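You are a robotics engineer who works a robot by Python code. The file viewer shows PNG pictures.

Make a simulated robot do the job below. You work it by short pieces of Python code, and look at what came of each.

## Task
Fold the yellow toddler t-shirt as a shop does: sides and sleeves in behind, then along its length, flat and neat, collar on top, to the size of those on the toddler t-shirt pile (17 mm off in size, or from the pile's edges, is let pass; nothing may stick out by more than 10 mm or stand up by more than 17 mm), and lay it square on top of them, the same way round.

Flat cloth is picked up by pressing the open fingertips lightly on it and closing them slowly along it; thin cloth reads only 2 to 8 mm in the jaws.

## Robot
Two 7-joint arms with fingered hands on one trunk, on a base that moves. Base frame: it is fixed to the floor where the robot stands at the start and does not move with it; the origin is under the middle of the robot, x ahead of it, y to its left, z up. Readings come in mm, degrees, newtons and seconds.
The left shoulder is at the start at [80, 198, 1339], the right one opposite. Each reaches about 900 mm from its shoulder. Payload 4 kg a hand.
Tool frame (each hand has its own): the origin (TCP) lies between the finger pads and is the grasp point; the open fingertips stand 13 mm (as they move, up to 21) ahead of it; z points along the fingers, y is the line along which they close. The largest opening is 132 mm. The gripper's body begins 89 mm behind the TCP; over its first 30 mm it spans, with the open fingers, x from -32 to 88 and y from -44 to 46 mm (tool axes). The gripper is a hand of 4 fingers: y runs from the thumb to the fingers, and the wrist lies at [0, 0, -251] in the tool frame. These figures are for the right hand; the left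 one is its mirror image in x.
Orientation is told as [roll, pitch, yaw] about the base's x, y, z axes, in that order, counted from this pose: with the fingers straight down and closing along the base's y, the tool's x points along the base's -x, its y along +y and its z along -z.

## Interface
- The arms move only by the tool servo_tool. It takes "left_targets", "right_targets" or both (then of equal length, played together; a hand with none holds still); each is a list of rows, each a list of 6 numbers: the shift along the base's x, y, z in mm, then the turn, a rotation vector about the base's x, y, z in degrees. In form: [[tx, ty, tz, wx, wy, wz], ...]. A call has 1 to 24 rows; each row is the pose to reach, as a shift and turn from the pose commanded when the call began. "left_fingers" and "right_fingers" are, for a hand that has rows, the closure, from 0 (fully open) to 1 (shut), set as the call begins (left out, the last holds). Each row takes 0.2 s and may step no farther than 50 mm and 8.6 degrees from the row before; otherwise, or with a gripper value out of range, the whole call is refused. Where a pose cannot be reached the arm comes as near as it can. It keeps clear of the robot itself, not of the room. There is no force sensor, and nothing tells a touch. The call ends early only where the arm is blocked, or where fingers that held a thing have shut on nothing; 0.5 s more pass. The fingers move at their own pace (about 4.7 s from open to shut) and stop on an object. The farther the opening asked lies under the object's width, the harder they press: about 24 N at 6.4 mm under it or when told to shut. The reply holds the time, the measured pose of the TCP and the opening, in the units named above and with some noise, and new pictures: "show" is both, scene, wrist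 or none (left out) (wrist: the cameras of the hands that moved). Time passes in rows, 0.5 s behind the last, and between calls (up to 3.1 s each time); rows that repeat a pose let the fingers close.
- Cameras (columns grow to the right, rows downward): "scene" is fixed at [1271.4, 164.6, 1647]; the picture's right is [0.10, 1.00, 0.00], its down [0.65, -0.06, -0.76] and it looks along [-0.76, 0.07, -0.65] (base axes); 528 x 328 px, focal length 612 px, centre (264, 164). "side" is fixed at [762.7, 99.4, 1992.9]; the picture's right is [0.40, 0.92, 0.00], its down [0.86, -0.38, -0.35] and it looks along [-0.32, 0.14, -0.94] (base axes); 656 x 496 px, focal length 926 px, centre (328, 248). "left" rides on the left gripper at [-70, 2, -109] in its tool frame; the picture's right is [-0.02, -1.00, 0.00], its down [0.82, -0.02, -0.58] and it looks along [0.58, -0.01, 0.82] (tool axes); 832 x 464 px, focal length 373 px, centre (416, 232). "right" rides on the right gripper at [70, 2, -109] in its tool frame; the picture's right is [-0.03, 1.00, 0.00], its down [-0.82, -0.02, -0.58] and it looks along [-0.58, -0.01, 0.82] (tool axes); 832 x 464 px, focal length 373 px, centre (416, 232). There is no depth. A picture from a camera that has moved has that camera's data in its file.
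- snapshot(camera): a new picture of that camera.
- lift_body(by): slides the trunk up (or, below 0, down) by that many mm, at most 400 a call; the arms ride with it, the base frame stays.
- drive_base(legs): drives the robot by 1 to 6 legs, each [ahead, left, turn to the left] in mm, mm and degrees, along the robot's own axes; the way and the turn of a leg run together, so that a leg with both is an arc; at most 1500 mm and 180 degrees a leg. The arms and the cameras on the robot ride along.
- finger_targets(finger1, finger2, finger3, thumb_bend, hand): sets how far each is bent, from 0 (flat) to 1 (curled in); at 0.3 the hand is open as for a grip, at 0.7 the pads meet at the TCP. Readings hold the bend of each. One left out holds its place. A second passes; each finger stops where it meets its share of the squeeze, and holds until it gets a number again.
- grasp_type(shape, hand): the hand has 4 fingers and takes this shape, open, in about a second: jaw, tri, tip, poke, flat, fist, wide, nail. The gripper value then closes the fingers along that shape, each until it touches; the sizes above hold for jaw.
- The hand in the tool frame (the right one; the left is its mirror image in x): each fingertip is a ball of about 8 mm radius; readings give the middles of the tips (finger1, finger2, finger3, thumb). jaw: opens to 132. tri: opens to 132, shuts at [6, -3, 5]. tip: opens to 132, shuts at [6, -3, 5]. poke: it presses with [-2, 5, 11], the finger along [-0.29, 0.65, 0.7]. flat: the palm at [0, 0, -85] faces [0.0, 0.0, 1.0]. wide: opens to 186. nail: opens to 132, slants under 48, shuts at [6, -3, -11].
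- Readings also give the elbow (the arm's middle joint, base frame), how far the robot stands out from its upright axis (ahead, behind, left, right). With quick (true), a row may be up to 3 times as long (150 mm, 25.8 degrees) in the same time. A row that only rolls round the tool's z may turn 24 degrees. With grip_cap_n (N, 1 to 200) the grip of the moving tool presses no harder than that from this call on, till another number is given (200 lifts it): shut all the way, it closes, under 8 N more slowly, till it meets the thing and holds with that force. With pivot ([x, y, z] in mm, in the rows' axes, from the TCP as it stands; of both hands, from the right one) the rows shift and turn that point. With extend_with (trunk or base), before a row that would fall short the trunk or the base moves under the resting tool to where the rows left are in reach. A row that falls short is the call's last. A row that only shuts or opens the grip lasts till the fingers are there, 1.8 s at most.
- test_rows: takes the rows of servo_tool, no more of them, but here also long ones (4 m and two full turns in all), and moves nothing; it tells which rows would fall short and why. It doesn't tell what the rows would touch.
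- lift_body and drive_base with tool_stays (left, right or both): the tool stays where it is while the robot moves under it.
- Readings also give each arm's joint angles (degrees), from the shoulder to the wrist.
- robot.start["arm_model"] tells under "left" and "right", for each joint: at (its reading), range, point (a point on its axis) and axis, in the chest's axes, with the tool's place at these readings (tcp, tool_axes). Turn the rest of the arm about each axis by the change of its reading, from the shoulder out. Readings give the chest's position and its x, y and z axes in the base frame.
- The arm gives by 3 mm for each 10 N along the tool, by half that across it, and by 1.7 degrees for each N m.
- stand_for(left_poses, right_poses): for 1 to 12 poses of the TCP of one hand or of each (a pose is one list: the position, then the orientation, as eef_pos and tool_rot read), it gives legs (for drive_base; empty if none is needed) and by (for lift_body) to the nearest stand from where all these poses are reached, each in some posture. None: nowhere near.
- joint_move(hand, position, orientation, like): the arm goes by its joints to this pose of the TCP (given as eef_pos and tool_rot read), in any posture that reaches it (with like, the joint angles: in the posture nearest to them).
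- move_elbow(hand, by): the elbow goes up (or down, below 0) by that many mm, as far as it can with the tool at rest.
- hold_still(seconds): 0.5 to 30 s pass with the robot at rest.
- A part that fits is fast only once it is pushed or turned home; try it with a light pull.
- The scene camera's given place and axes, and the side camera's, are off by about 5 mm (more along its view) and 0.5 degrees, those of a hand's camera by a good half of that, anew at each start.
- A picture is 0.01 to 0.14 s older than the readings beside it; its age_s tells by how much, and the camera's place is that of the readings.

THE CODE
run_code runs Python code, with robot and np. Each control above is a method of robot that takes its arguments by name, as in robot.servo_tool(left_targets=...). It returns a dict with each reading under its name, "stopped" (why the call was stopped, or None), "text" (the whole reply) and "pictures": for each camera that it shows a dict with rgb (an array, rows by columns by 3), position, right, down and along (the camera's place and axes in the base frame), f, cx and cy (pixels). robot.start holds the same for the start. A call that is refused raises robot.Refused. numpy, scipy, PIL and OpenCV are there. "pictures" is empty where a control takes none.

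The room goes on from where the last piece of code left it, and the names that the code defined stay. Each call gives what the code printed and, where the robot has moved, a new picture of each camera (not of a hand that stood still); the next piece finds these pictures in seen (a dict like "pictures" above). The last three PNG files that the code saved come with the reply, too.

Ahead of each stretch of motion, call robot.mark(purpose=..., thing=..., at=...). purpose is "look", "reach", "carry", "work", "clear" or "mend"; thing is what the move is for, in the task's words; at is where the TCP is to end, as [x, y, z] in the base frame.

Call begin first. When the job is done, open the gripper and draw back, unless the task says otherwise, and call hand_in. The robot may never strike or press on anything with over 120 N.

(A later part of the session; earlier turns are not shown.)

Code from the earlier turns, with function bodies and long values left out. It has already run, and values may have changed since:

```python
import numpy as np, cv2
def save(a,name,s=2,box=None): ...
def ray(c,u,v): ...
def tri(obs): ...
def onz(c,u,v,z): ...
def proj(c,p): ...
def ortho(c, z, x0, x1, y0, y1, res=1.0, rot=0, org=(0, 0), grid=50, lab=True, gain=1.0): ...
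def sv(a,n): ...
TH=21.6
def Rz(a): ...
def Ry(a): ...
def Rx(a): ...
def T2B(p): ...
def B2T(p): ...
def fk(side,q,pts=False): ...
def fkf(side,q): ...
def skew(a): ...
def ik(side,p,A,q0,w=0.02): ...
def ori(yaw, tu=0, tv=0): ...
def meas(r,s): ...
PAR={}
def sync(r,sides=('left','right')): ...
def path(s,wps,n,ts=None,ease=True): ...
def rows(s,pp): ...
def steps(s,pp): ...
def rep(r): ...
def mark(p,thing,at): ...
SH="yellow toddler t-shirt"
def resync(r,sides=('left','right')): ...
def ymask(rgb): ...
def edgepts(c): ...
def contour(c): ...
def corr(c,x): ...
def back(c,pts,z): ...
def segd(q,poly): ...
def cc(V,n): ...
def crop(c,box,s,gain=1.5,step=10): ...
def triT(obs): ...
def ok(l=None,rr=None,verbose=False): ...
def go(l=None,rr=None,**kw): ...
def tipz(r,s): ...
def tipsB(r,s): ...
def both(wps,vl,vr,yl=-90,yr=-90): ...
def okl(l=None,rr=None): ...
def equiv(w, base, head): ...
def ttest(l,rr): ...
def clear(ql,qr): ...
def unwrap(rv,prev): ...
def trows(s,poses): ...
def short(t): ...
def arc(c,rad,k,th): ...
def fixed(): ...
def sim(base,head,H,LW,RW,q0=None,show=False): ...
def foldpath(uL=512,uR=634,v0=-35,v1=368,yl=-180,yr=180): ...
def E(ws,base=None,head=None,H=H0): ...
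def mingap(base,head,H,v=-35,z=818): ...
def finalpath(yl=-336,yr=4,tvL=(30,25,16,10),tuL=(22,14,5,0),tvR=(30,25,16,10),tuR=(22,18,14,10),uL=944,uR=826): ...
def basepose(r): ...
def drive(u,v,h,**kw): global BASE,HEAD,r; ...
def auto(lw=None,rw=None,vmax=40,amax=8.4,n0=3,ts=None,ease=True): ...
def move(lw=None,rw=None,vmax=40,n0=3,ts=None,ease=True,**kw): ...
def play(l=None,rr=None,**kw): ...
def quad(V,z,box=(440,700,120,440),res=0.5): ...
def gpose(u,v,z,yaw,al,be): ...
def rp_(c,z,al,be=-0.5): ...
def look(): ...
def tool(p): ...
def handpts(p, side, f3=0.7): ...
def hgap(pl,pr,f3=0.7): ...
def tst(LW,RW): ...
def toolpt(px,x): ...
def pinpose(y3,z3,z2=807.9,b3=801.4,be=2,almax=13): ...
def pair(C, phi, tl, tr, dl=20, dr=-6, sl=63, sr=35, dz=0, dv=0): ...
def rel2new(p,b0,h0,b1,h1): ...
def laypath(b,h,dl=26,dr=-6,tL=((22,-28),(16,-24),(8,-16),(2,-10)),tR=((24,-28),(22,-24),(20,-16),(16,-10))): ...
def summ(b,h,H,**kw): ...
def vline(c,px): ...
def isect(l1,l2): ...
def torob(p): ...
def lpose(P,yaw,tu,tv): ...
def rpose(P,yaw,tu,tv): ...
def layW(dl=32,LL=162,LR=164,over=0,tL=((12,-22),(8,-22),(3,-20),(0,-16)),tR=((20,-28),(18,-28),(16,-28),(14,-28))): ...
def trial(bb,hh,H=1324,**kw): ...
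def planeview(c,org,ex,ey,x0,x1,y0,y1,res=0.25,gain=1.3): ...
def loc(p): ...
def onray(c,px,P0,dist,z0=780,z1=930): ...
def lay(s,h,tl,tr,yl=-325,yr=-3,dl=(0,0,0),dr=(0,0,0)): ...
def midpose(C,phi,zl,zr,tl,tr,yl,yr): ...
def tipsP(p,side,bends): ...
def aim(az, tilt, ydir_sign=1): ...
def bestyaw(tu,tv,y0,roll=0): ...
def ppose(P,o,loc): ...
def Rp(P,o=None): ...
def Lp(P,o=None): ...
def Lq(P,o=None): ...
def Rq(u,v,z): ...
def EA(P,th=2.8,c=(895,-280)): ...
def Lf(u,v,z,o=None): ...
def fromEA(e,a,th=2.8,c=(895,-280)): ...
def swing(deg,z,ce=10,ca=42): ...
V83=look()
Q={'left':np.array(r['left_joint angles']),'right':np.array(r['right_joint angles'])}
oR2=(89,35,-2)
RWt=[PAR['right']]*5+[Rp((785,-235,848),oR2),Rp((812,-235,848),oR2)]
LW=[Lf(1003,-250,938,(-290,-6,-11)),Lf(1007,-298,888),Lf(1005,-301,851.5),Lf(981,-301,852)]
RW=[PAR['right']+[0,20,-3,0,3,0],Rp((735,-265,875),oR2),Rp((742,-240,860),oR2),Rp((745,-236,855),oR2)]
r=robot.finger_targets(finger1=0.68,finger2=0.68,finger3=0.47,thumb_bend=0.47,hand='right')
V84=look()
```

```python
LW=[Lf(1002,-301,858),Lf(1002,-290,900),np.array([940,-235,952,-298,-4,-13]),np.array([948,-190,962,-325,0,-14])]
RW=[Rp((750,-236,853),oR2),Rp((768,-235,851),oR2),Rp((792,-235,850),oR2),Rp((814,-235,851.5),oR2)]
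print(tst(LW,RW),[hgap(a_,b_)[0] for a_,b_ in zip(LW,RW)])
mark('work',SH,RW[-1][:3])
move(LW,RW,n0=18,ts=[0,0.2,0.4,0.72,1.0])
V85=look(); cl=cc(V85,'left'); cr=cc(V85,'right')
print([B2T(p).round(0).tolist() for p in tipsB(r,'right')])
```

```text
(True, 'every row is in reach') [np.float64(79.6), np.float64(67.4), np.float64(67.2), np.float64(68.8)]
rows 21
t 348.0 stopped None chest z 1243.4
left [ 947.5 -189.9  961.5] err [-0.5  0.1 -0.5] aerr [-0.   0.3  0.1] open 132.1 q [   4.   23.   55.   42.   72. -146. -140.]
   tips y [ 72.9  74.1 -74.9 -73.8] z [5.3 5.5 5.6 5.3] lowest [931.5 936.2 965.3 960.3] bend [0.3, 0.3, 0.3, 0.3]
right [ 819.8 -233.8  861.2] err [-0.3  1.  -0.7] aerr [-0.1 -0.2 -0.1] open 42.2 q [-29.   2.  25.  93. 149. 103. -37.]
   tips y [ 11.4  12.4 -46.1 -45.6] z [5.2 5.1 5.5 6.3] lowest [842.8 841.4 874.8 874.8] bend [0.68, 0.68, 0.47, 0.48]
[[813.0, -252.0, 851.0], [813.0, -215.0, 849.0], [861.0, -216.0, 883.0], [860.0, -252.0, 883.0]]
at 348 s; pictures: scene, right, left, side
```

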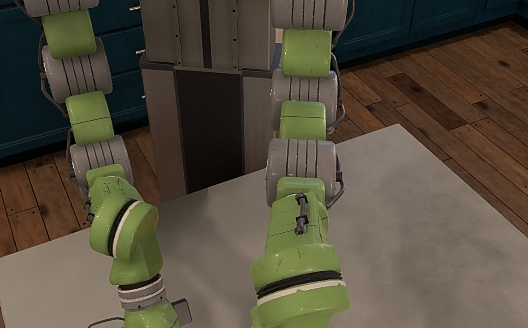

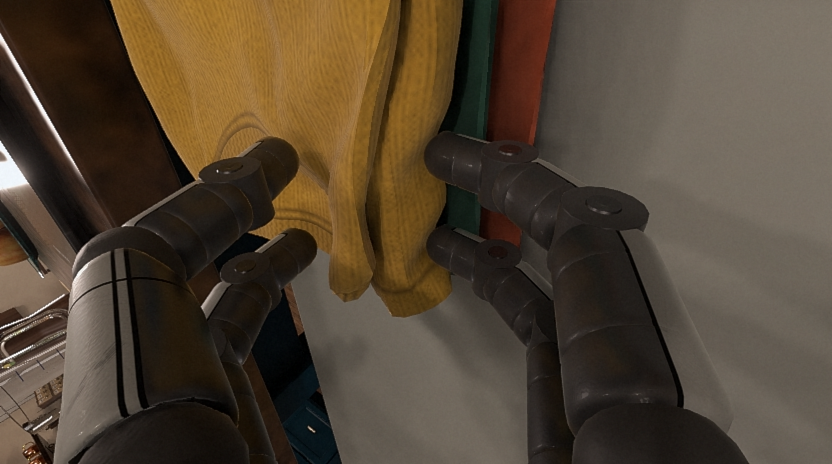

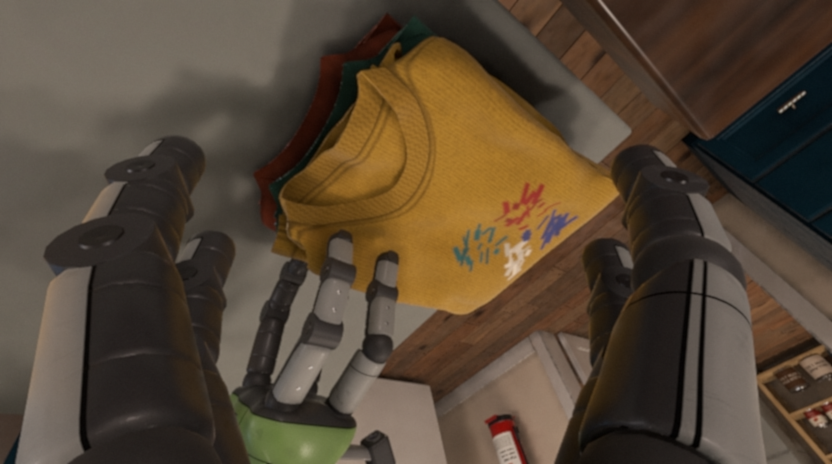

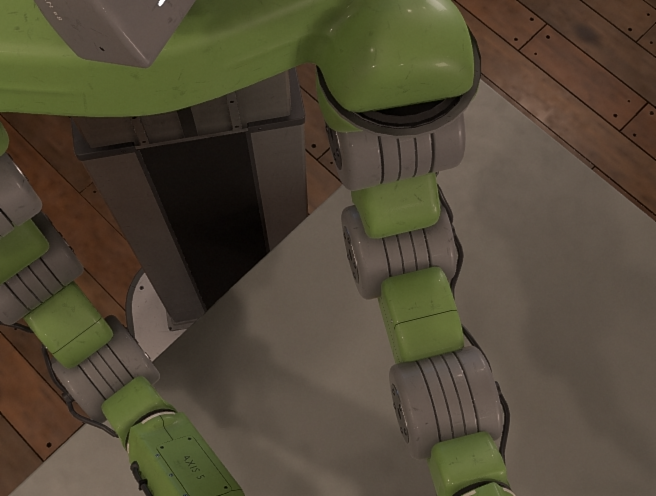

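```python
sv(np.hstack([np.array(crop(cc(V_,'left'),(240,0,520,270),2.6,gain=1.9,step=20)) for V_ in (V83,V85)]),'a.png')
sv(np.hstack([np.array(crop(cc(V_,'right'),(280,0,580,330),2.3,gain=1.9,step=20)) for V_ in (V84,V85)]),'b.png')
o=[np.array(ortho(cc(V_,'left'),833,780,1030,-420,-140,res=0.5,rot=TH,grid=20,gain=1.6)) for V_ in (V83,V85)]
sv(np.hstack(o),'c.png')
```

```text
at 348 s; pictures: a.png, b.png, c.png
```

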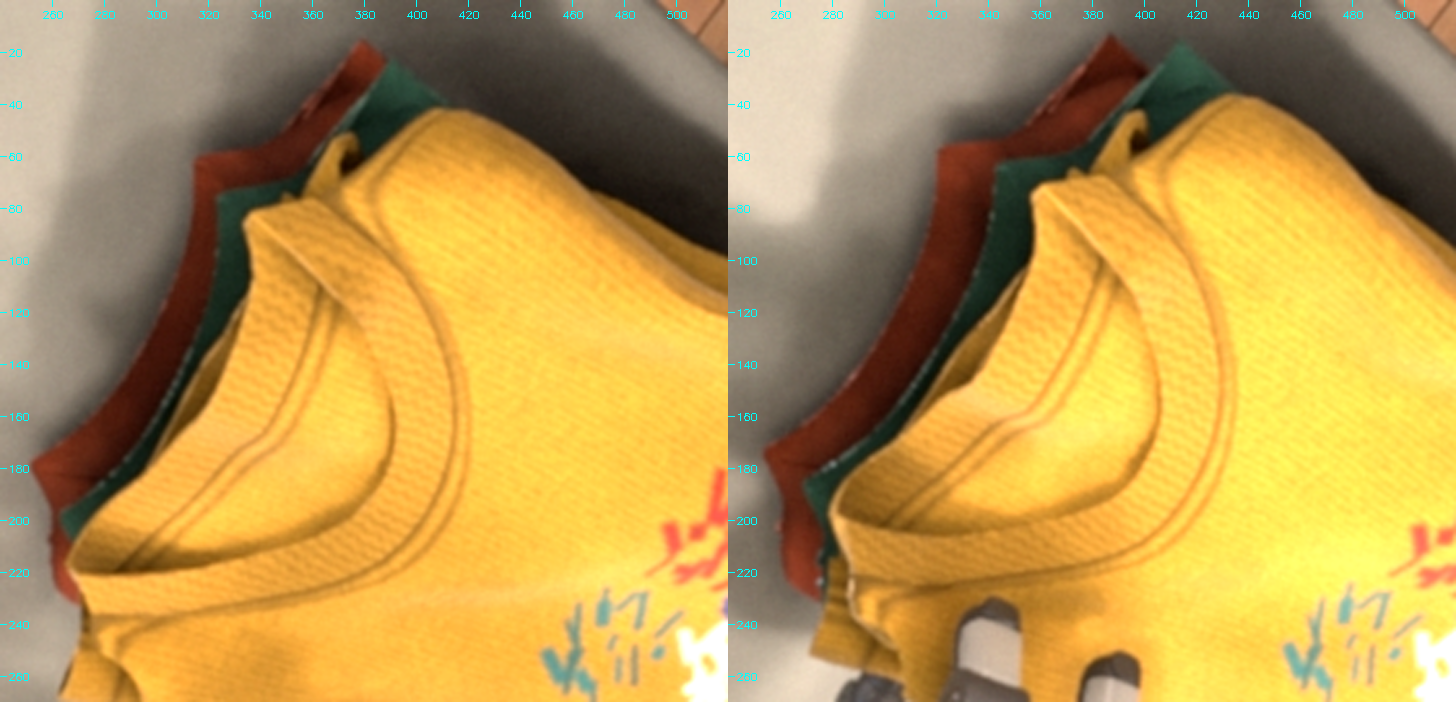

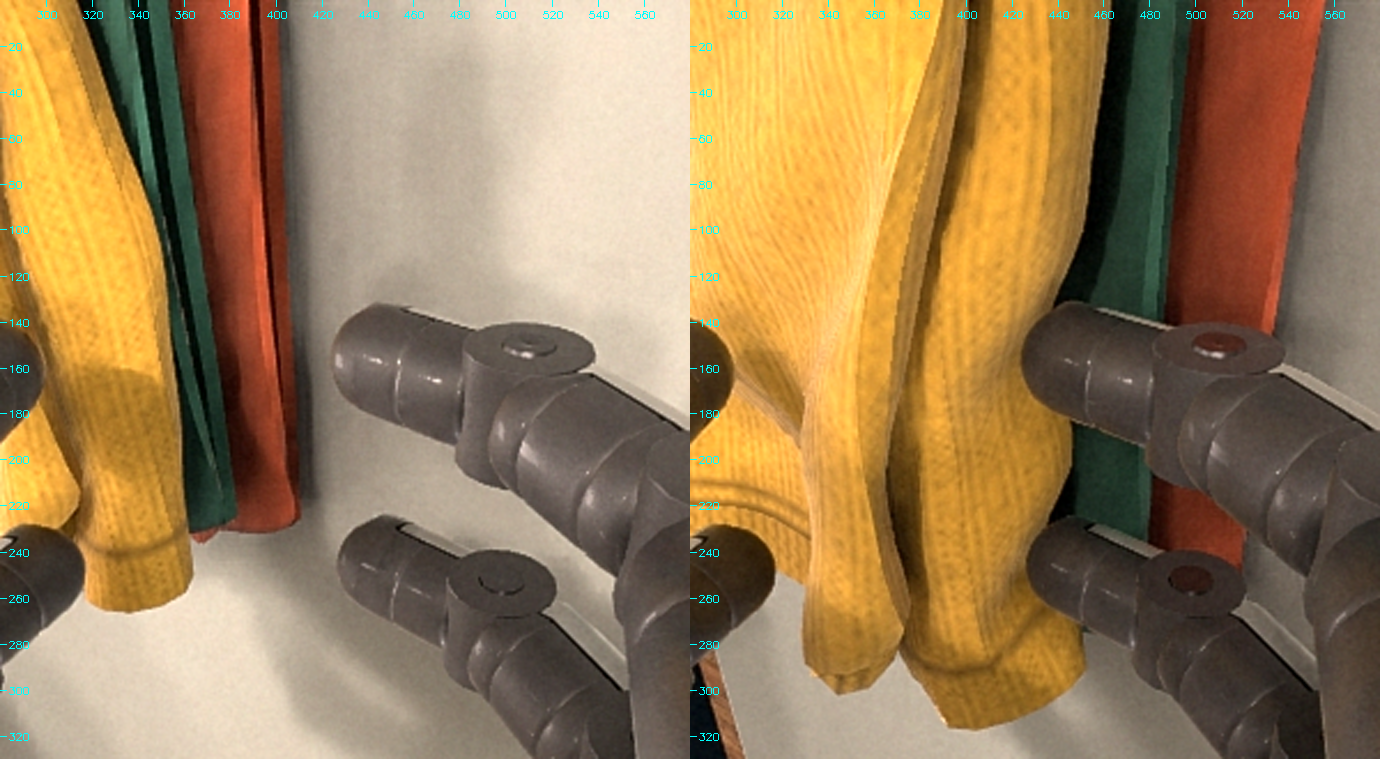

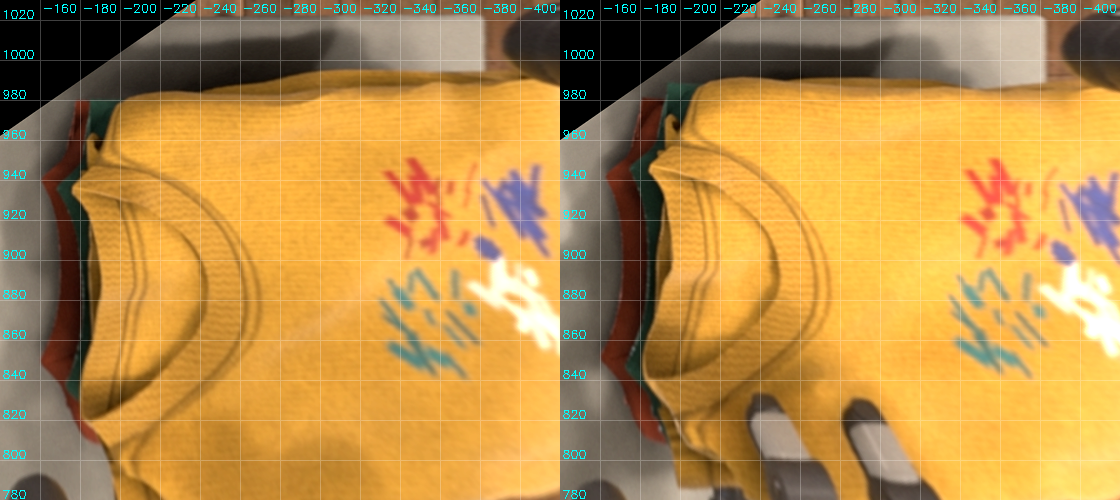

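```python
print('V83 green near',back(cc(V83,'right'),[(410,255),(400,185),(388,110),(378,28)],828)[:,:2].round(0).tolist(),'red',back(cc(V83,'right'),[(422,250),(416,170),(411,50)],810)[:,:2].round(0).tolist())
print('V84 green near',back(cc(V84,'right'),[(381,215),(366,110),(352,0)],826)[:,:2].round(0).tolist(),'red',back(cc(V84,'right'),[(409,215),(406,110),(402,0)],808)[:,:2].round(0).tolist())
print('V85 green near',back(cc(V85,'right'),[(479,230),(488,120),(497,0)],826)[:,:2].round(0).tolist(),'red',back(cc(V85,'right'),[(521,230),(538,120),(554,0)],808)[:,:2].round(0).tolist())
for V_,g,rd in ((V83,[(324,76),(263,199),(390,22)],[(315,61),(252,179),(379,15)]),(V85,[(343,64),(269,185),(414,16)],[(321,57),(254,174),(387,13)])):
    print('green',back(cc(V_,'left'),g,833)[:,:2].round(0).tolist(),'red',back(cc(V_,'left'),rd,816)[:,:2].round(0).tolist())
for V_,p in ((V83,[(629,131),(600,160)]),(V85,[(632,131),(600,164)])): print('table',back(cc(V_,'left'),p,801.5).round(0).tolist())
sv(crop(cc(V85,'left'),(400,0,660,260),4,gain=1.8,step=20),'a.png')
```

```text
V83 green near [[802.0, -195.0], [806.0, -268.0], [811.0, -330.0], [813.0, -384.0]] red [[797.0, -189.0], [799.0, -275.0], [798.0, -368.0]]
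V84 green near [[802.0, -197.0], [806.0, -253.0], [808.0, -296.0]] red [[797.0, -190.0], [796.0, -250.0], [796.0, -295.0]]
V85 green near [[812.0, -210.0], [812.0, -258.0], [812.0, -295.0]] red [[799.0, -204.0], [799.0, -255.0], [801.0, -294.0]]
green [[936.0, -168.0], [836.0, -173.0], [981.0, -184.0]] red [[935.0, -163.0], [837.0, -163.0], [978.0, -181.0]]
green [[946.0, -174.0], [847.0, -172.0], [989.0, -194.0]] red [[937.0, -165.0], [839.0, -163.0], [979.0, -185.0]]
table [[1024.0, -414.0, 802.0], [992.0, -416.0, 802.0]]
table [[1024.0, -417.0, 802.0], [988.0, -421.0, 802.0]]
at 348 s; pictures: a.png
```

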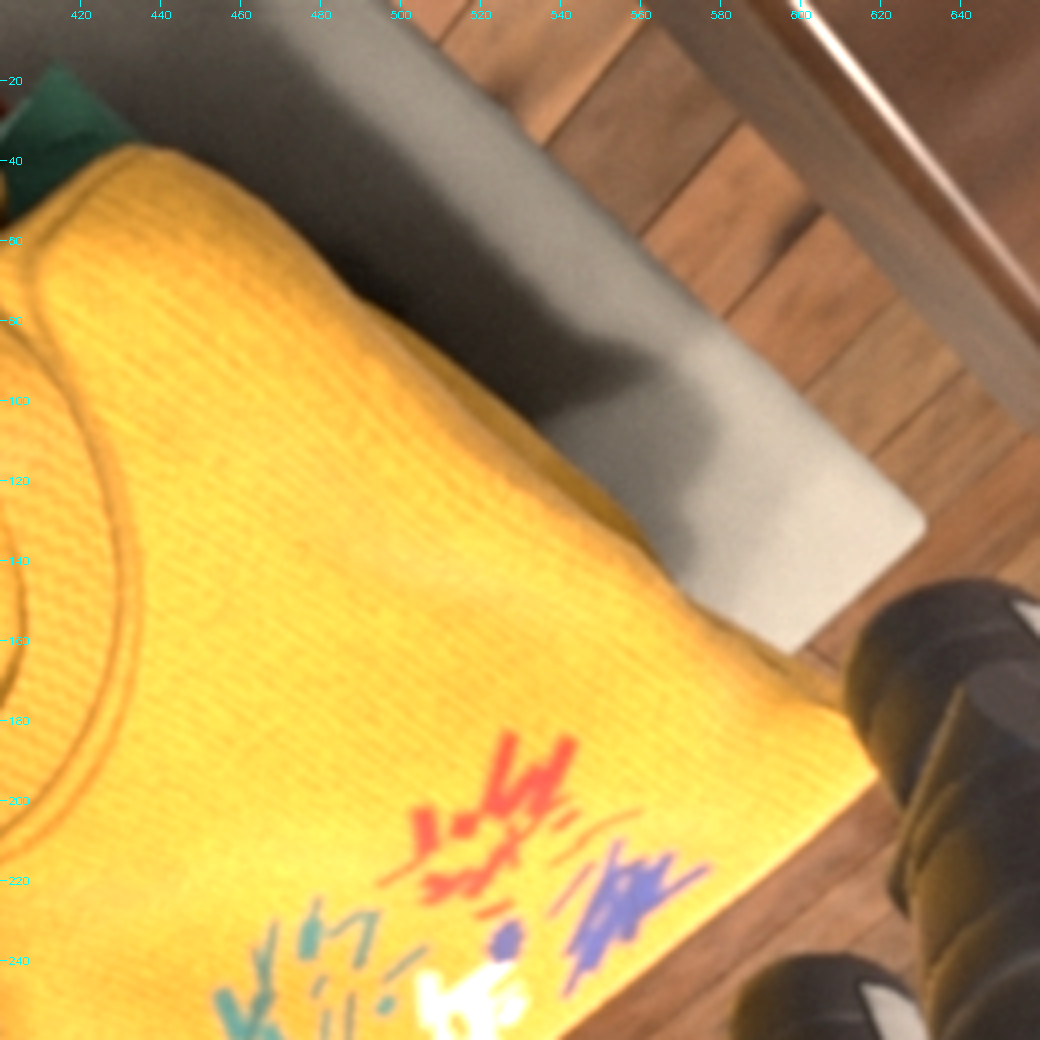

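```python
mark('work',SH,Rp((805,-235,853.5),oR2)[:3])
move(None,[Rp((806,-235,854),oR2)],n0=3)
r=robot.finger_targets(finger1=0.68,finger2=0.68,finger3=0.655,thumb_bend=0.655,hand='right')
r=robot.hold_still(seconds=1.0)
V86=look(); cl=cc(V86,'left'); cr=cc(V86,'right')
print(r['right_bend'],[B2T(p).round(0).tolist() for p in tipsB(r,'right')])
sv(V86['left']['rgb'],'a.png')
```

```text
rows 3
t 348.9 stopped None chest z 1243.4
left [ 947.5 -190.   961.4] err [-0.5 -0.  -0.6] aerr [-0.   0.3  0.1] open 132.1 q [   4.   23.   55.   42.   72. -146. -140.]
   tips y [ 72.9  74.1 -74.9 -73.8] z [5.3 5.5 5.6 5.3] lowest [931.4 936.1 965.2 960.2] bend [0.3, 0.3, 0.3, 0.3]
right [ 811.6 -234.   862.9] err [-0.5  0.8 -1.5] aerr [-0.1 -0.2 -0.1] open 42.2 q [-29.   1.  26.  94. 149. 104. -37.]
   tips y [ 11.4  12.4 -46.1 -45.6] z [5.2 5.1 5.5 6.3] lowest [844.5 843.1 876.5 876.5] bend [0.68, 0.68, 0.47, 0.48]
[0.68, 0.68, 0.64, 0.65] [[805.0, -252.0, 853.0], [805.0, -216.0, 851.0], [829.0, -216.0, 869.0], [829.0, -252.0, 869.0]]
at 352 s; pictures: scene, right, side, a.png
```

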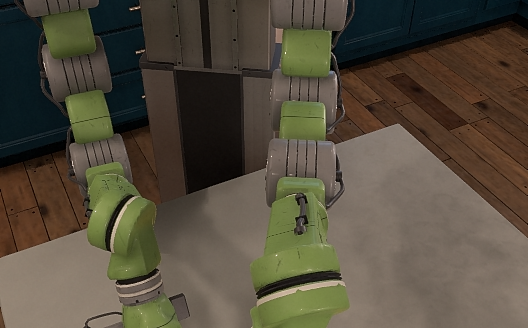

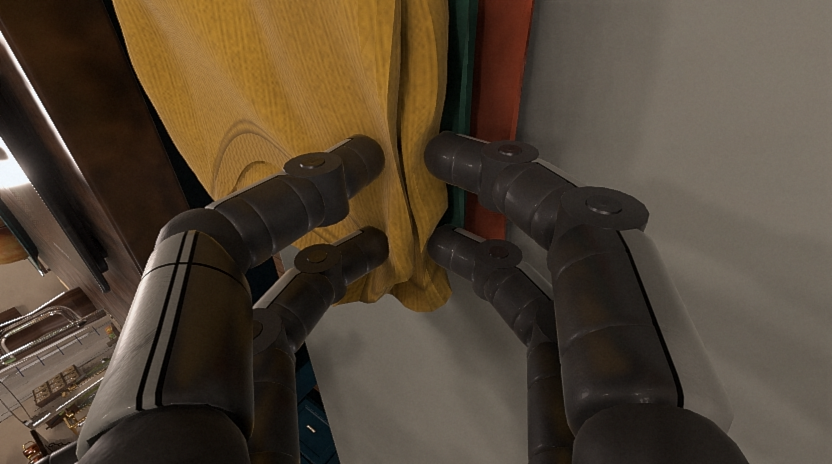

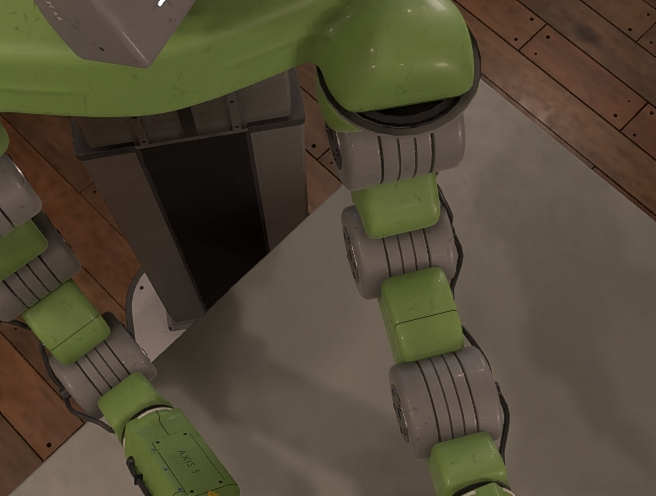

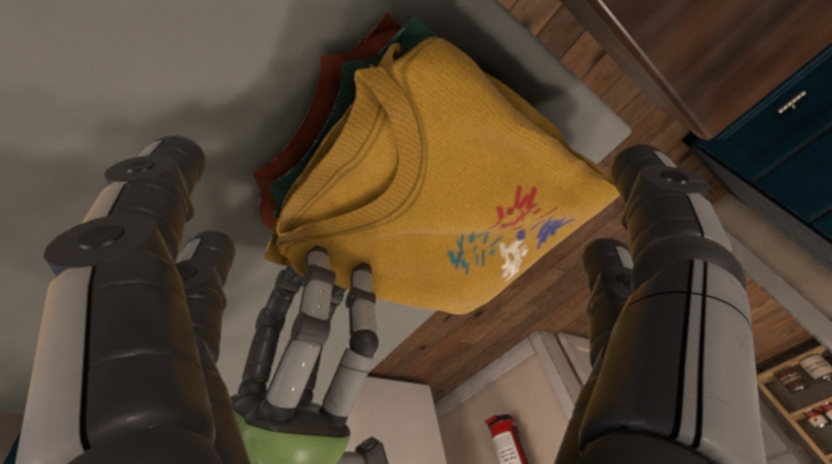

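```python
mark('clear',SH,(770,-335,960))
r=robot.finger_targets(finger1=0.66,finger2=0.66,finger3=0.48,thumb_bend=0.48,hand='right')
RW=[Rp((788,-238,864),oR2),np.array([785,-280,920,89,28,-1]),np.array([790,-338,962,89,22,0])]
print(tst([PAR['left']]*3,RW))
move(None,RW[:1],n0=3,quiet=True)
move(None,RW[1:],n0=14,rf=0.0)
V87=look(); cl=cc(V87,'left'); cr=cc(V87,'right')
a=ortho(cr,860,750,1030,-440,-130,res=0.5,rot=TH,grid=20)
b=ortho(cl,860,750,1030,-440,-130,res=0.5,rot=TH,grid=20)
sv(np.hstack([np.array(a),np.array(b)]),'c.png')
sv(crop(cl,(235,0,630,335),3,gain=1.3,step=20),'a.png')
sv(crop(cr,(180,0,530,340),3,gain=1.5,step=20),'b.png')
```

```text
(True, 'every row is in reach')
rows 3
rows 14
t 357.2 stopped None chest z 1243.4
left [ 947.6 -190.3  961.4] err [-0.4 -0.3 -0.6] aerr [-0.   0.3  0.1] open 132.1 q [   4.   23.   55.   42.   72. -146. -140.]
   tips y [ 72.9  74.1 -74.9 -73.8] z [5.3 5.5 5.6 5.3] lowest [931.4 936.1 965.2 960.2] bend [0.3, 0.3, 0.3, 0.3]
right [ 790.3 -337.2  960.9] err [ 0.3  0.8 -1.1] aerr [ 0.1 -0.2  0. ] open 131.9 q [-15.  11.  45.  76. 131. 144. -72.]
   tips y [ 73.7  74.4 -73.8 -73.7] z [5.2 5.3 5.5 5.5] lowest [920.1 920.  975.9 975.5] bend [0.3, 0.3, 0.3, 0.3]
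at 357 s; pictures: scene, right, side, c.png, a.png, b.png
```

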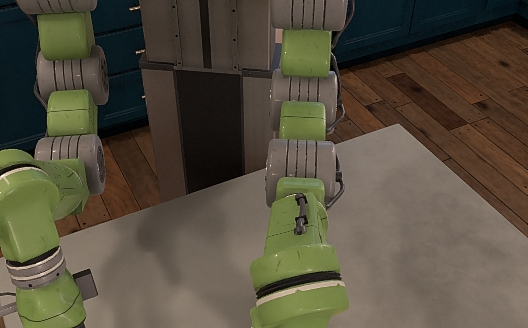

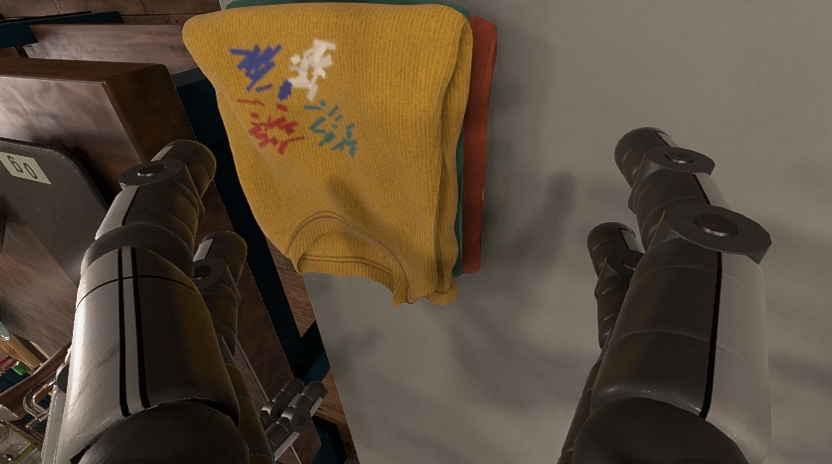

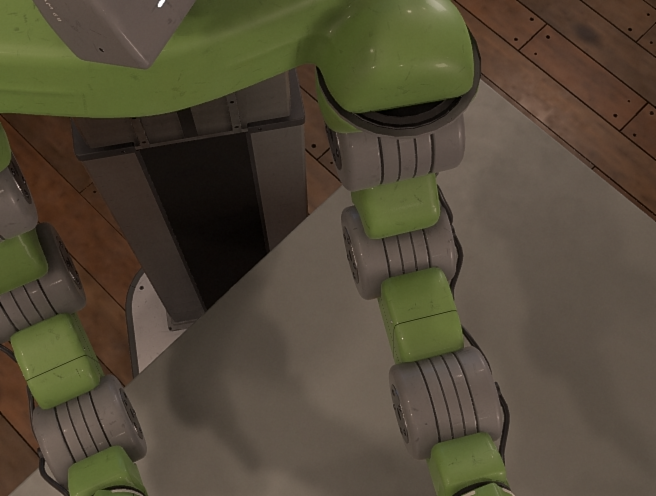

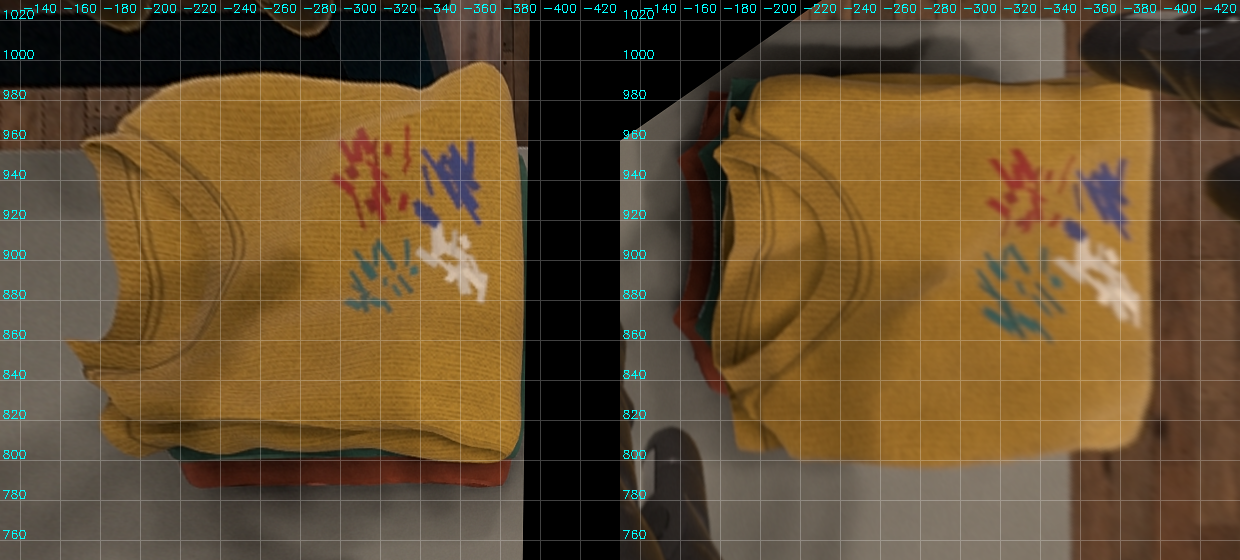

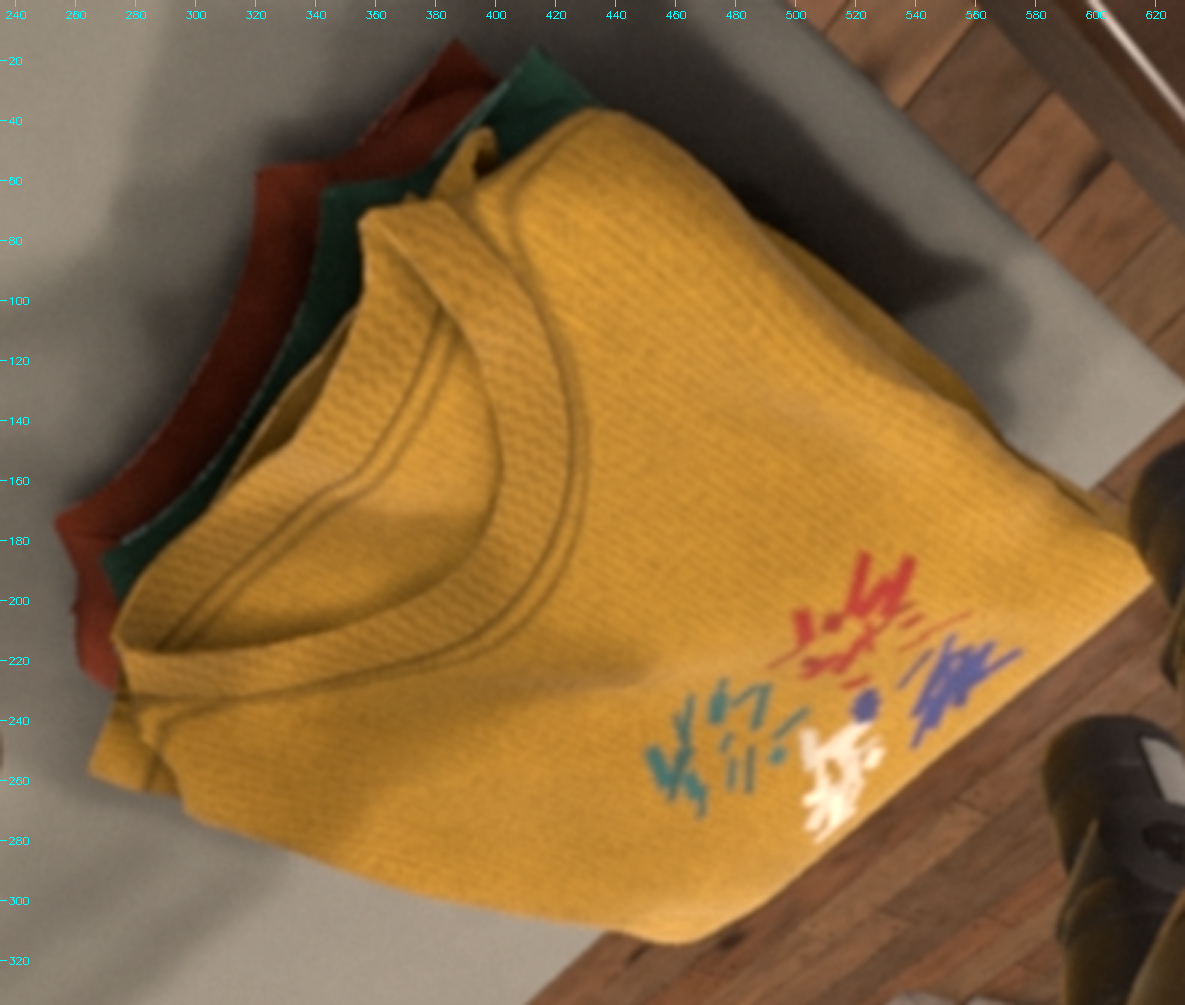

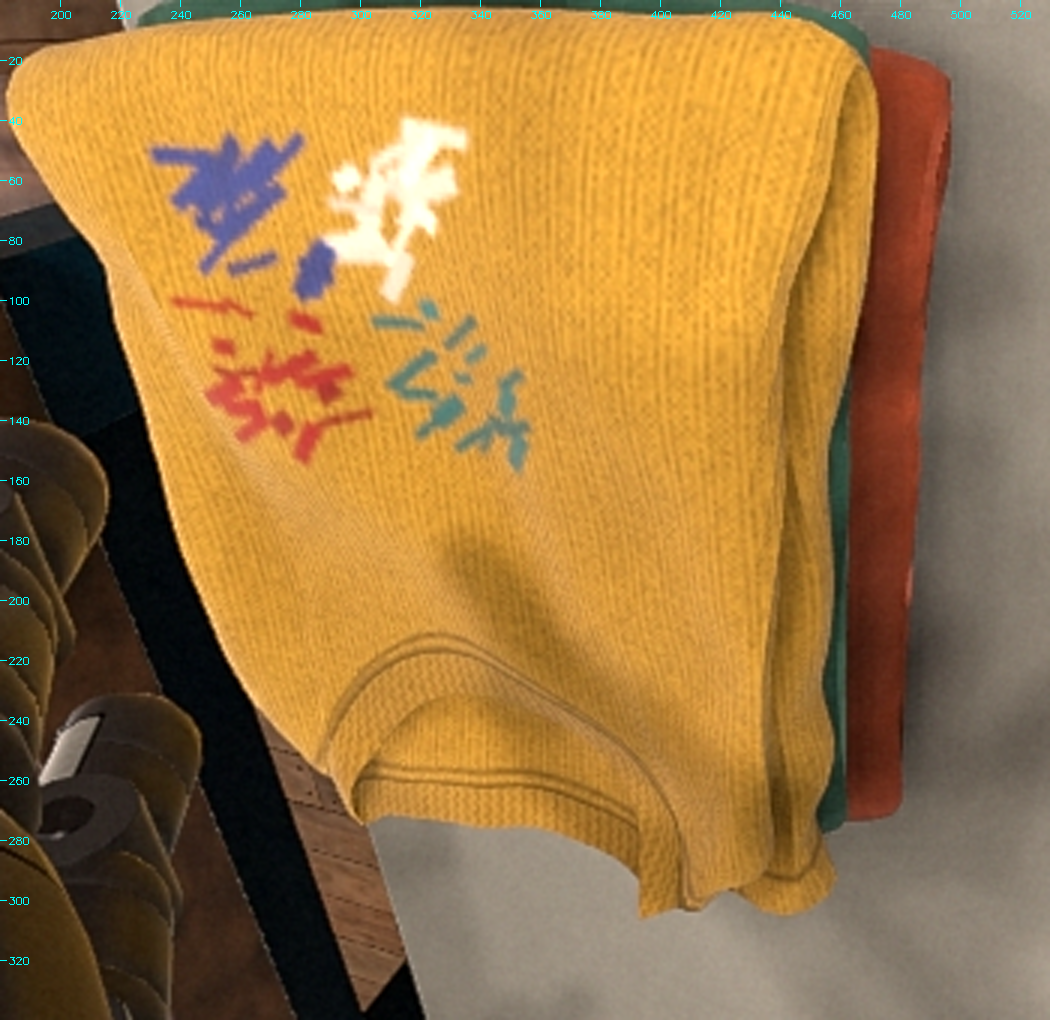

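```python
def EB(P): return EA(P,th=-0.5,c=(900,-283))
M={'far tip':((355,73),(300,274)),'near tip':((273,211),(393,305)),'teal a':((451,249),(353,156)),'teal b':((469,272),(352,124)),'teal dot':((494,252),(323,103)),'teal c':((504,237),(305,107)),
'red end':((558,204),(237,100)),'red tail':((491,222),(304,138)),'red bar':((520,227),(282,107)),'red dot':((512,207),(274,141)),'red top':((538,186),(249,131)),
'blue tip':((575,217),(230,51)),'blue low':((539,249),(280,45)),'blue dot':((523,235),(285,90)),'white':((507,280),(335,47)),'white2':((503,244),(310,100)),
'shoulder':((282,243),(411,302)),'near corner':((297,271),(437,288)),'far fold':((619,192),(183,30)),'hem top':((267,254),(444,304)),'neck':((394,185),(345,232))}
for k,(a_,b_) in M.items():
    P,e=triT([(cl,*a_),(cr,*b_)]); print(k,P,e,EB(P))
for z in (864,870,876,882):
    print(z,'near sil L',EB(back(cl,[(310,276),(350,290),(390,302),(430,309),(462,314)],z)),'collar edge R',EB(back(cr,[(436,270),(436,210),(441,150),(439,100),(457,40)],z)))
print('hem near',EB(back(cr,[(458,293),(457,250),(454,225),(457,190),(456,150),(468,90),(473,40)],848)))
print('hem far',EB(back(cl,[(490,73),(520,96),(555,128),(590,163),(610,176)],848)),'collar far',EB(back(cl,[(432,36),(465,54),(520,110),(575,151)],860)))
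print('green near',EB(back(cr,[(462,270),(463,200),(463,130),(469,15)],828)),'far',EB(back(cl,[(413,16),(433,34)],832)),'tips',EB(back(cl,[(342,64),(269,185)],833)))
print('red near',EB(back(cr,[(480,265),(486,150),(497,30)],810)),'far',EB(back(cl,[(387,13)],812)),'tips',EB(back(cl,[(321,57),(253,173)],816)))
print('fold',EB(back(cr,[(195,16),(260,6),(340,2),(430,3)],856)),'green fold',EB(back(cr,[(227,7),(238,0),(450,1)],830)))
```

```text
far tip [ 953.9 -175.6  863.7] [0.2, 0.2] [53.0, 108.0]
near tip [ 855.7 -174.8  868.8] [0.1, 0.1] [-45.0, 108.0]
teal a [ 877.  -305.8  864.2] [1.5, 1.5] [-23.0, -23.0]
teal b [ 868.8 -330.7  872.2] [1.0, 1.0] [-31.0, -48.0]
teal dot [ 891.9 -339.8  865.9] [1.4, 1.4] [-8.0, -57.0]
teal c [ 907.5 -335.9  864.7] [1.5, 1.5] [8.0, -53.0]
red end [ 955.  -339.2  873.1] [1.5, 1.5] [55.0, -56.0]
red tail [ 913.9 -314.3  864.6] [1.5, 1.5] [14.0, -31.0]
red bar [ 923.1 -335.7  868.2] [1.6, 1.6] [24.0, -52.0]
red dot [ 935.  -312.1  870.9] [1.3, 1.3] [35.0, -29.0]
red top [ 957.  -316.3  869.3] [1.3, 1.3] [57.0, -33.0]
blue tip [ 952.5 -368.1  869. ] [1.5, 1.5] [53.0, -85.0]
blue low [ 913.6 -372.   867.4] [1.3, 1.3] [14.0, -89.0]
blue dot [ 918.  -346.3  867.2] [1.3, 1.3] [19.0, -63.0]
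white [ 874.1 -372.6  870.2] [1.4, 1.4] [-25.0, -90.0]
white2 [ 901.8 -340.7  865.2] [1.3, 1.3] [2.0, -58.0]
shoulder [ 836.6 -189.3  873.1] [0.0, 0.0] [-64.0, 93.0]
near corner [ 814.8 -210.1  871.9] [0.5, 0.5] [-86.0, 72.0]
far fold [ 986.  -379.2  869.1] [1.1, 1.1] [87.0, -95.0]
hem top [ 812.7 -187.4  863.8] [0.9, 0.9] [-88.0, 95.0]
neck [ 900.9 -234.3  857.2] [2.6, 2.6] [0.0, 49.0]
864 near sil L [[-96.0, 58.0], [-98.0, 21.0], [-98.0, -19.0], [-92.0, -60.0], [-86.0, -96.0]] collar edge R [[-82.0, 61.0], [-82.0, 8.0], [-85.0, -34.0], [-84.0, -63.0], [-93.0, -93.0]]
870 near sil L [[-89.0, 61.0], [-92.0, 26.0], [-92.0, -13.0], [-86.0, -53.0], [-80.0, -88.0]] collar edge R [[-84.0, 56.0], [-84.0, 4.0], [-87.0, -37.0], [-86.0, -65.0], [-95.0, -94.0]]
876 near sil L [[-83.0, 64.0], [-85.0, 30.0], [-86.0, -8.0], [-80.0, -46.0], [-74.0, -80.0]] collar edge R [[-86.0, 50.0], [-86.0, 0.0], [-89.0, -40.0], [-88.0, -67.0], [-97.0, -95.0]]
882 near sil L [[-77.0, 67.0], [-79.0, 34.0], [-79.0, -2.0], [-74.0, -40.0], [-68.0, -72.0]] collar edge R [[-88.0, 44.0], [-89.0, -4.0], [-92.0, -43.0], [-90.0, -69.0], [-99.0, -96.0]]
hem near [[-95.0, 96.0], [-93.0, 52.0], [-90.0, 29.0], [-92.0, 0.0], [-90.0, -28.0], [-96.0, -65.0], [-97.0, -91.0]]
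hem far [[92.0, 39.0], [92.0, 12.0], [91.0, -26.0], [88.0, -76.0], [90.0, -102.0]] collar far [[88.0, 85.0], [92.0, 65.0], [87.0, 14.0], [89.0, -43.0]]
green near [[-93.0, 89.0], [-91.0, 20.0], [-88.0, -34.0], [-89.0, -100.0]] far [[87.0, 90.0], [87.0, 75.0]] tips [[44.0, 109.0], [-54.0, 110.0]]
red near [[-104.0, 94.0], [-101.0, -14.0], [-102.0, -90.0]] far [[78.0, 98.0]] tips [[36.0, 118.0], [-61.0, 120.0]]
fold [[86.0, -101.0], [31.0, -107.0], [-24.0, -109.0], [-76.0, -108.0]] green fold [[83.0, -104.0], [72.0, -108.0], [-79.0, -107.0]]
at 357 s; pictures: none, as the robot has not moved
```

```python
oR=(89,28,-2); oP=(-319,10,-17)
LW1=[np.array([948,-255,945,-322,6,-16]),Lq((950,-328,897),oP),Lq((952,-335,875),oP),Lq((953,-336,865),oP)]
RW1=[Rq(782,-280,915),Rq(790,-232,885),Rq(795,-224,866),Rq(795,-224,849)]
RW2=[Rq(794,-226,870),Rq(794,-260,880),Rq(796,-293,868),Rq(796,-295,849)]
print(tst(LW1+[LW1[-1]]*4,RW1+RW2),[hgap(LW1[-1],b_)[0] for b_ in RW1+RW2])
mark('work',SH,RW1[-1][:3])
r=robot.finger_targets(finger1=0.68,finger2=0.68,finger3=0.61,thumb_bend=0.61,hand='right')
move(LW1,RW1,n0=22,lf=0.93,ts=[0,0.35,0.68,0.85,1.0])
V88=look()
for s in ('left','right'):
    print(s,[B2T(p).round(0).tolist() for p in tipsB(r,s)])
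```

```text
(True, 'every row is in reach') [np.float64(59.0), np.float64(68.1), np.float64(73.3), np.float64(75.3), np.float64(72.1), np.float64(56.7), np.float64(50.0), np.float64(48.7)]
rows 22
t 363.4 stopped None chest z 1243.4
left [ 958.5 -342.3  872.7] err [-0.7 -0.2 -0.6] aerr [ 0.1 -0.1 -0.2] open 8.4 q [ -10.   41.   23.   40.   37. -102. -151.]
   tips y [ 12.4  12.8 -11.9 -12.7] z [5.7 5.2 4.9 5.5] lowest [854.1 856.7 865.1 862.5] bend [0.67, 0.67, 0.68, 0.67]
right [ 802.2 -223.5  858.6] err [-0.2  0.4  0. ] aerr [-0.2  0.  -0.2] open 19.3 q [-31.   3.  29.  90. 142. 114. -41.]
   tips y [ 12.4  12.3 -23.3 -22.7] z [5.  5.6 4.8 4.9] lowest [840.9 839.4 856.7 857.5] bend [0.68, 0.68, 0.61, 0.61]
left [[964.0, -324.0, 862.0], [938.0, -347.0, 865.0], [954.0, -363.0, 873.0], [981.0, -341.0, 871.0]]
right [[793.0, -242.0, 849.0], [794.0, -206.0, 847.0], [825.0, -205.0, 865.0], [824.0, -242.0, 865.0]]
at 364 s; pictures: scene, right, left, side
```

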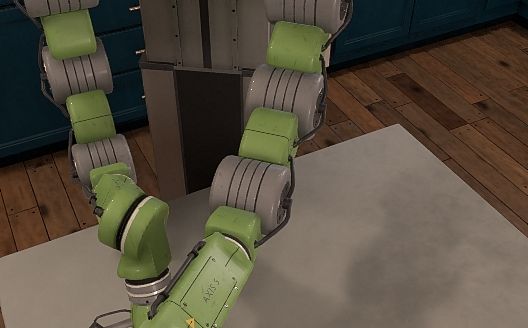

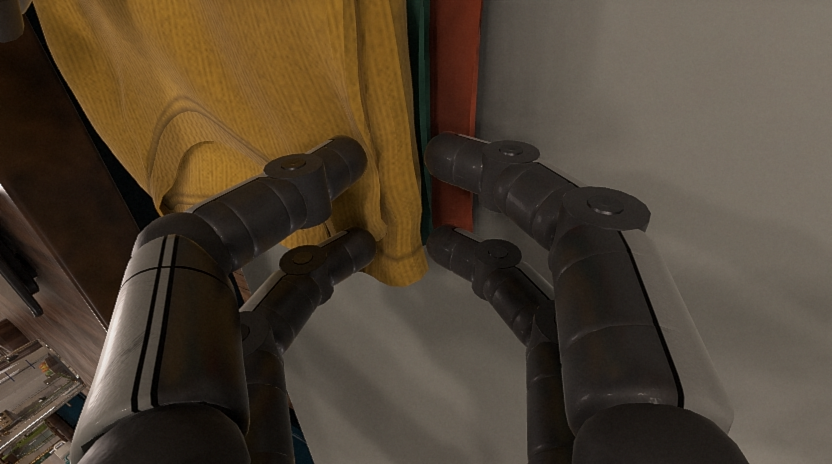

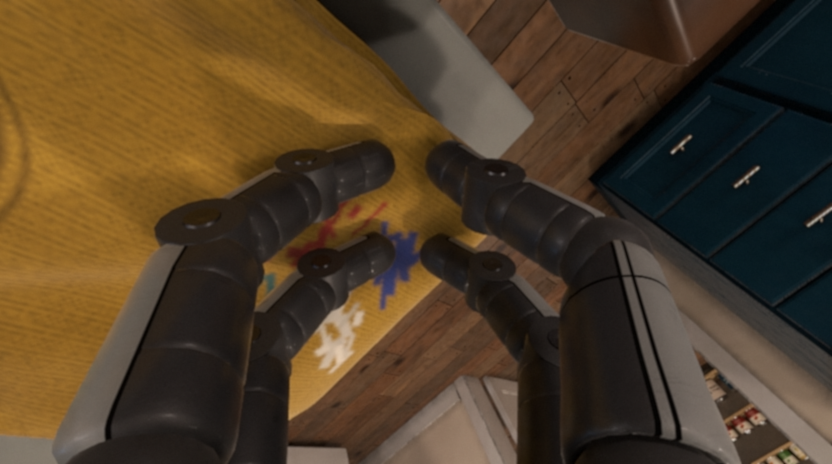

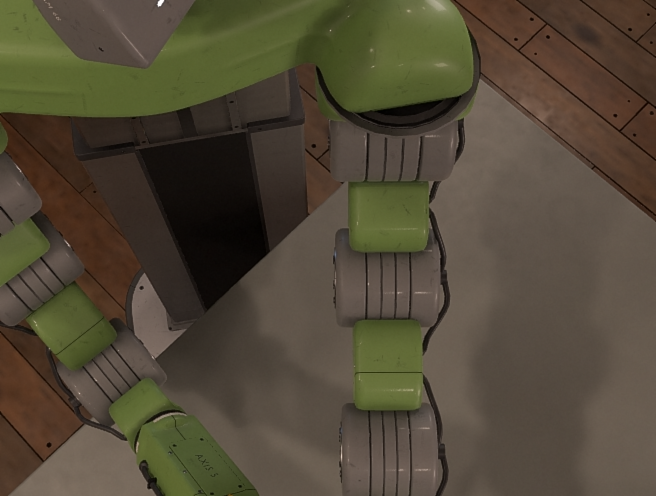

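```python
RW2=[Rq(794,-226,870),Rq(795,-260,880),Rq(798,-291,868),Rq(798,-293,849)]
mark('work',SH,RW2[-1][:3])
move(None,RW2,n0=10)
V89=look()
LW=[Lq((953,-336,887),oP),np.array([950,-280,940,-322,6,-16]),np.array([948,-190,962,-325,0,-14])]
RW=[Rq(796,-293,872),Rq(788,-315,920),np.array([790,-342,965,89,22,0])]
print([hgap(a_,b_)[0] for a_,b_ in zip(LW,RW)],tst(LW,RW))
mark('clear',SH,RW[-1][:3])
move(LW[:1],RW[:1],n0=3,quiet=True)
move(LW[1:],RW[1:],n0=18,lf=0.0,rf=0.0,ts=[0,0.35,1.0])
V90=look(); cl=cc(V90,'left'); cr=cc(V90,'right')
a=ortho(cr,860,750,1030,-440,-130,res=0.5,rot=TH,grid=20)
b=ortho(cl,860,750,1030,-440,-130,res=0.5,rot=TH,grid=20)
sv(np.hstack([np.array(a),np.array(b)]),'c.png')
sv(crop(cl,(235,0,630,335),3,gain=1.3,step=20),'a.png')
sv(crop(cr,(180,0,530,340),3,gain=1.5,step=20),'b.png')
```

```text
rows 10
t 366.0 stopped None chest z 1243.5
left [ 958.3 -342.4  873. ] err [-0.9 -0.3 -0.3] aerr [ 0.1 -0.1 -0.2] open 8.4 q [ -10.   41.   23.   41.   37. -102. -151.]
   tips y [ 12.4  12.8 -11.9 -12.7] z [5.7 5.2 4.9 5.5] lowest [854.4 857.  865.4 862.8] bend [0.67, 0.67, 0.68, 0.67]
right [ 804.7 -292.7  858.4] err [-0.7  0.2 -0.2] aerr [-0.1  0.  -0.2] open 19.5 q [-21.   5.  29.  87. 147. 113. -49.]
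   tips y [ 12.4  12.3 -23.3 -22.7] z [5.  5.6 4.8 4.9] lowest [840.7 839.2 856.6 857.2] bend [0.68, 0.68, 0.61, 0.61]
[np.float64(48.7), np.float64(68.5), np.float64(139.9)] (True, 'every row is in reach')
rows 3
rows 18
t 371.0 stopped None chest z 1243.4
left [ 947.6 -190.3  961.5] err [-0.4 -0.3 -0.5] aerr [-0.3 -0.   0.2] open 131.2 q [   4.   22.   56.   42.   71. -145. -141.]
   tips y [ 74.7  73.4 -73.4 -73.3] z [5.7 4.5 4.8 5. ] lowest [930.4 936.8 966.2 961. ] bend [0.3, 0.3, 0.3, 0.3]
right [ 790.2 -341.2  963.8] err [ 0.2  0.8 -1.2] aerr [ 0.  -0.1  0. ] open 132.1 q [-14.  12.  46.  75. 130. 145. -72.]
   tips y [ 73.9  73.3 -74.  -74.1] z [5.6 6.3 4.4 5. ] lowest [922.7 922.5 979.7 978.9] bend [0.3, 0.29, 0.3, 0.3]
at 371 s; pictures: scene, right, left, side, c.png, a.png, b.png
```

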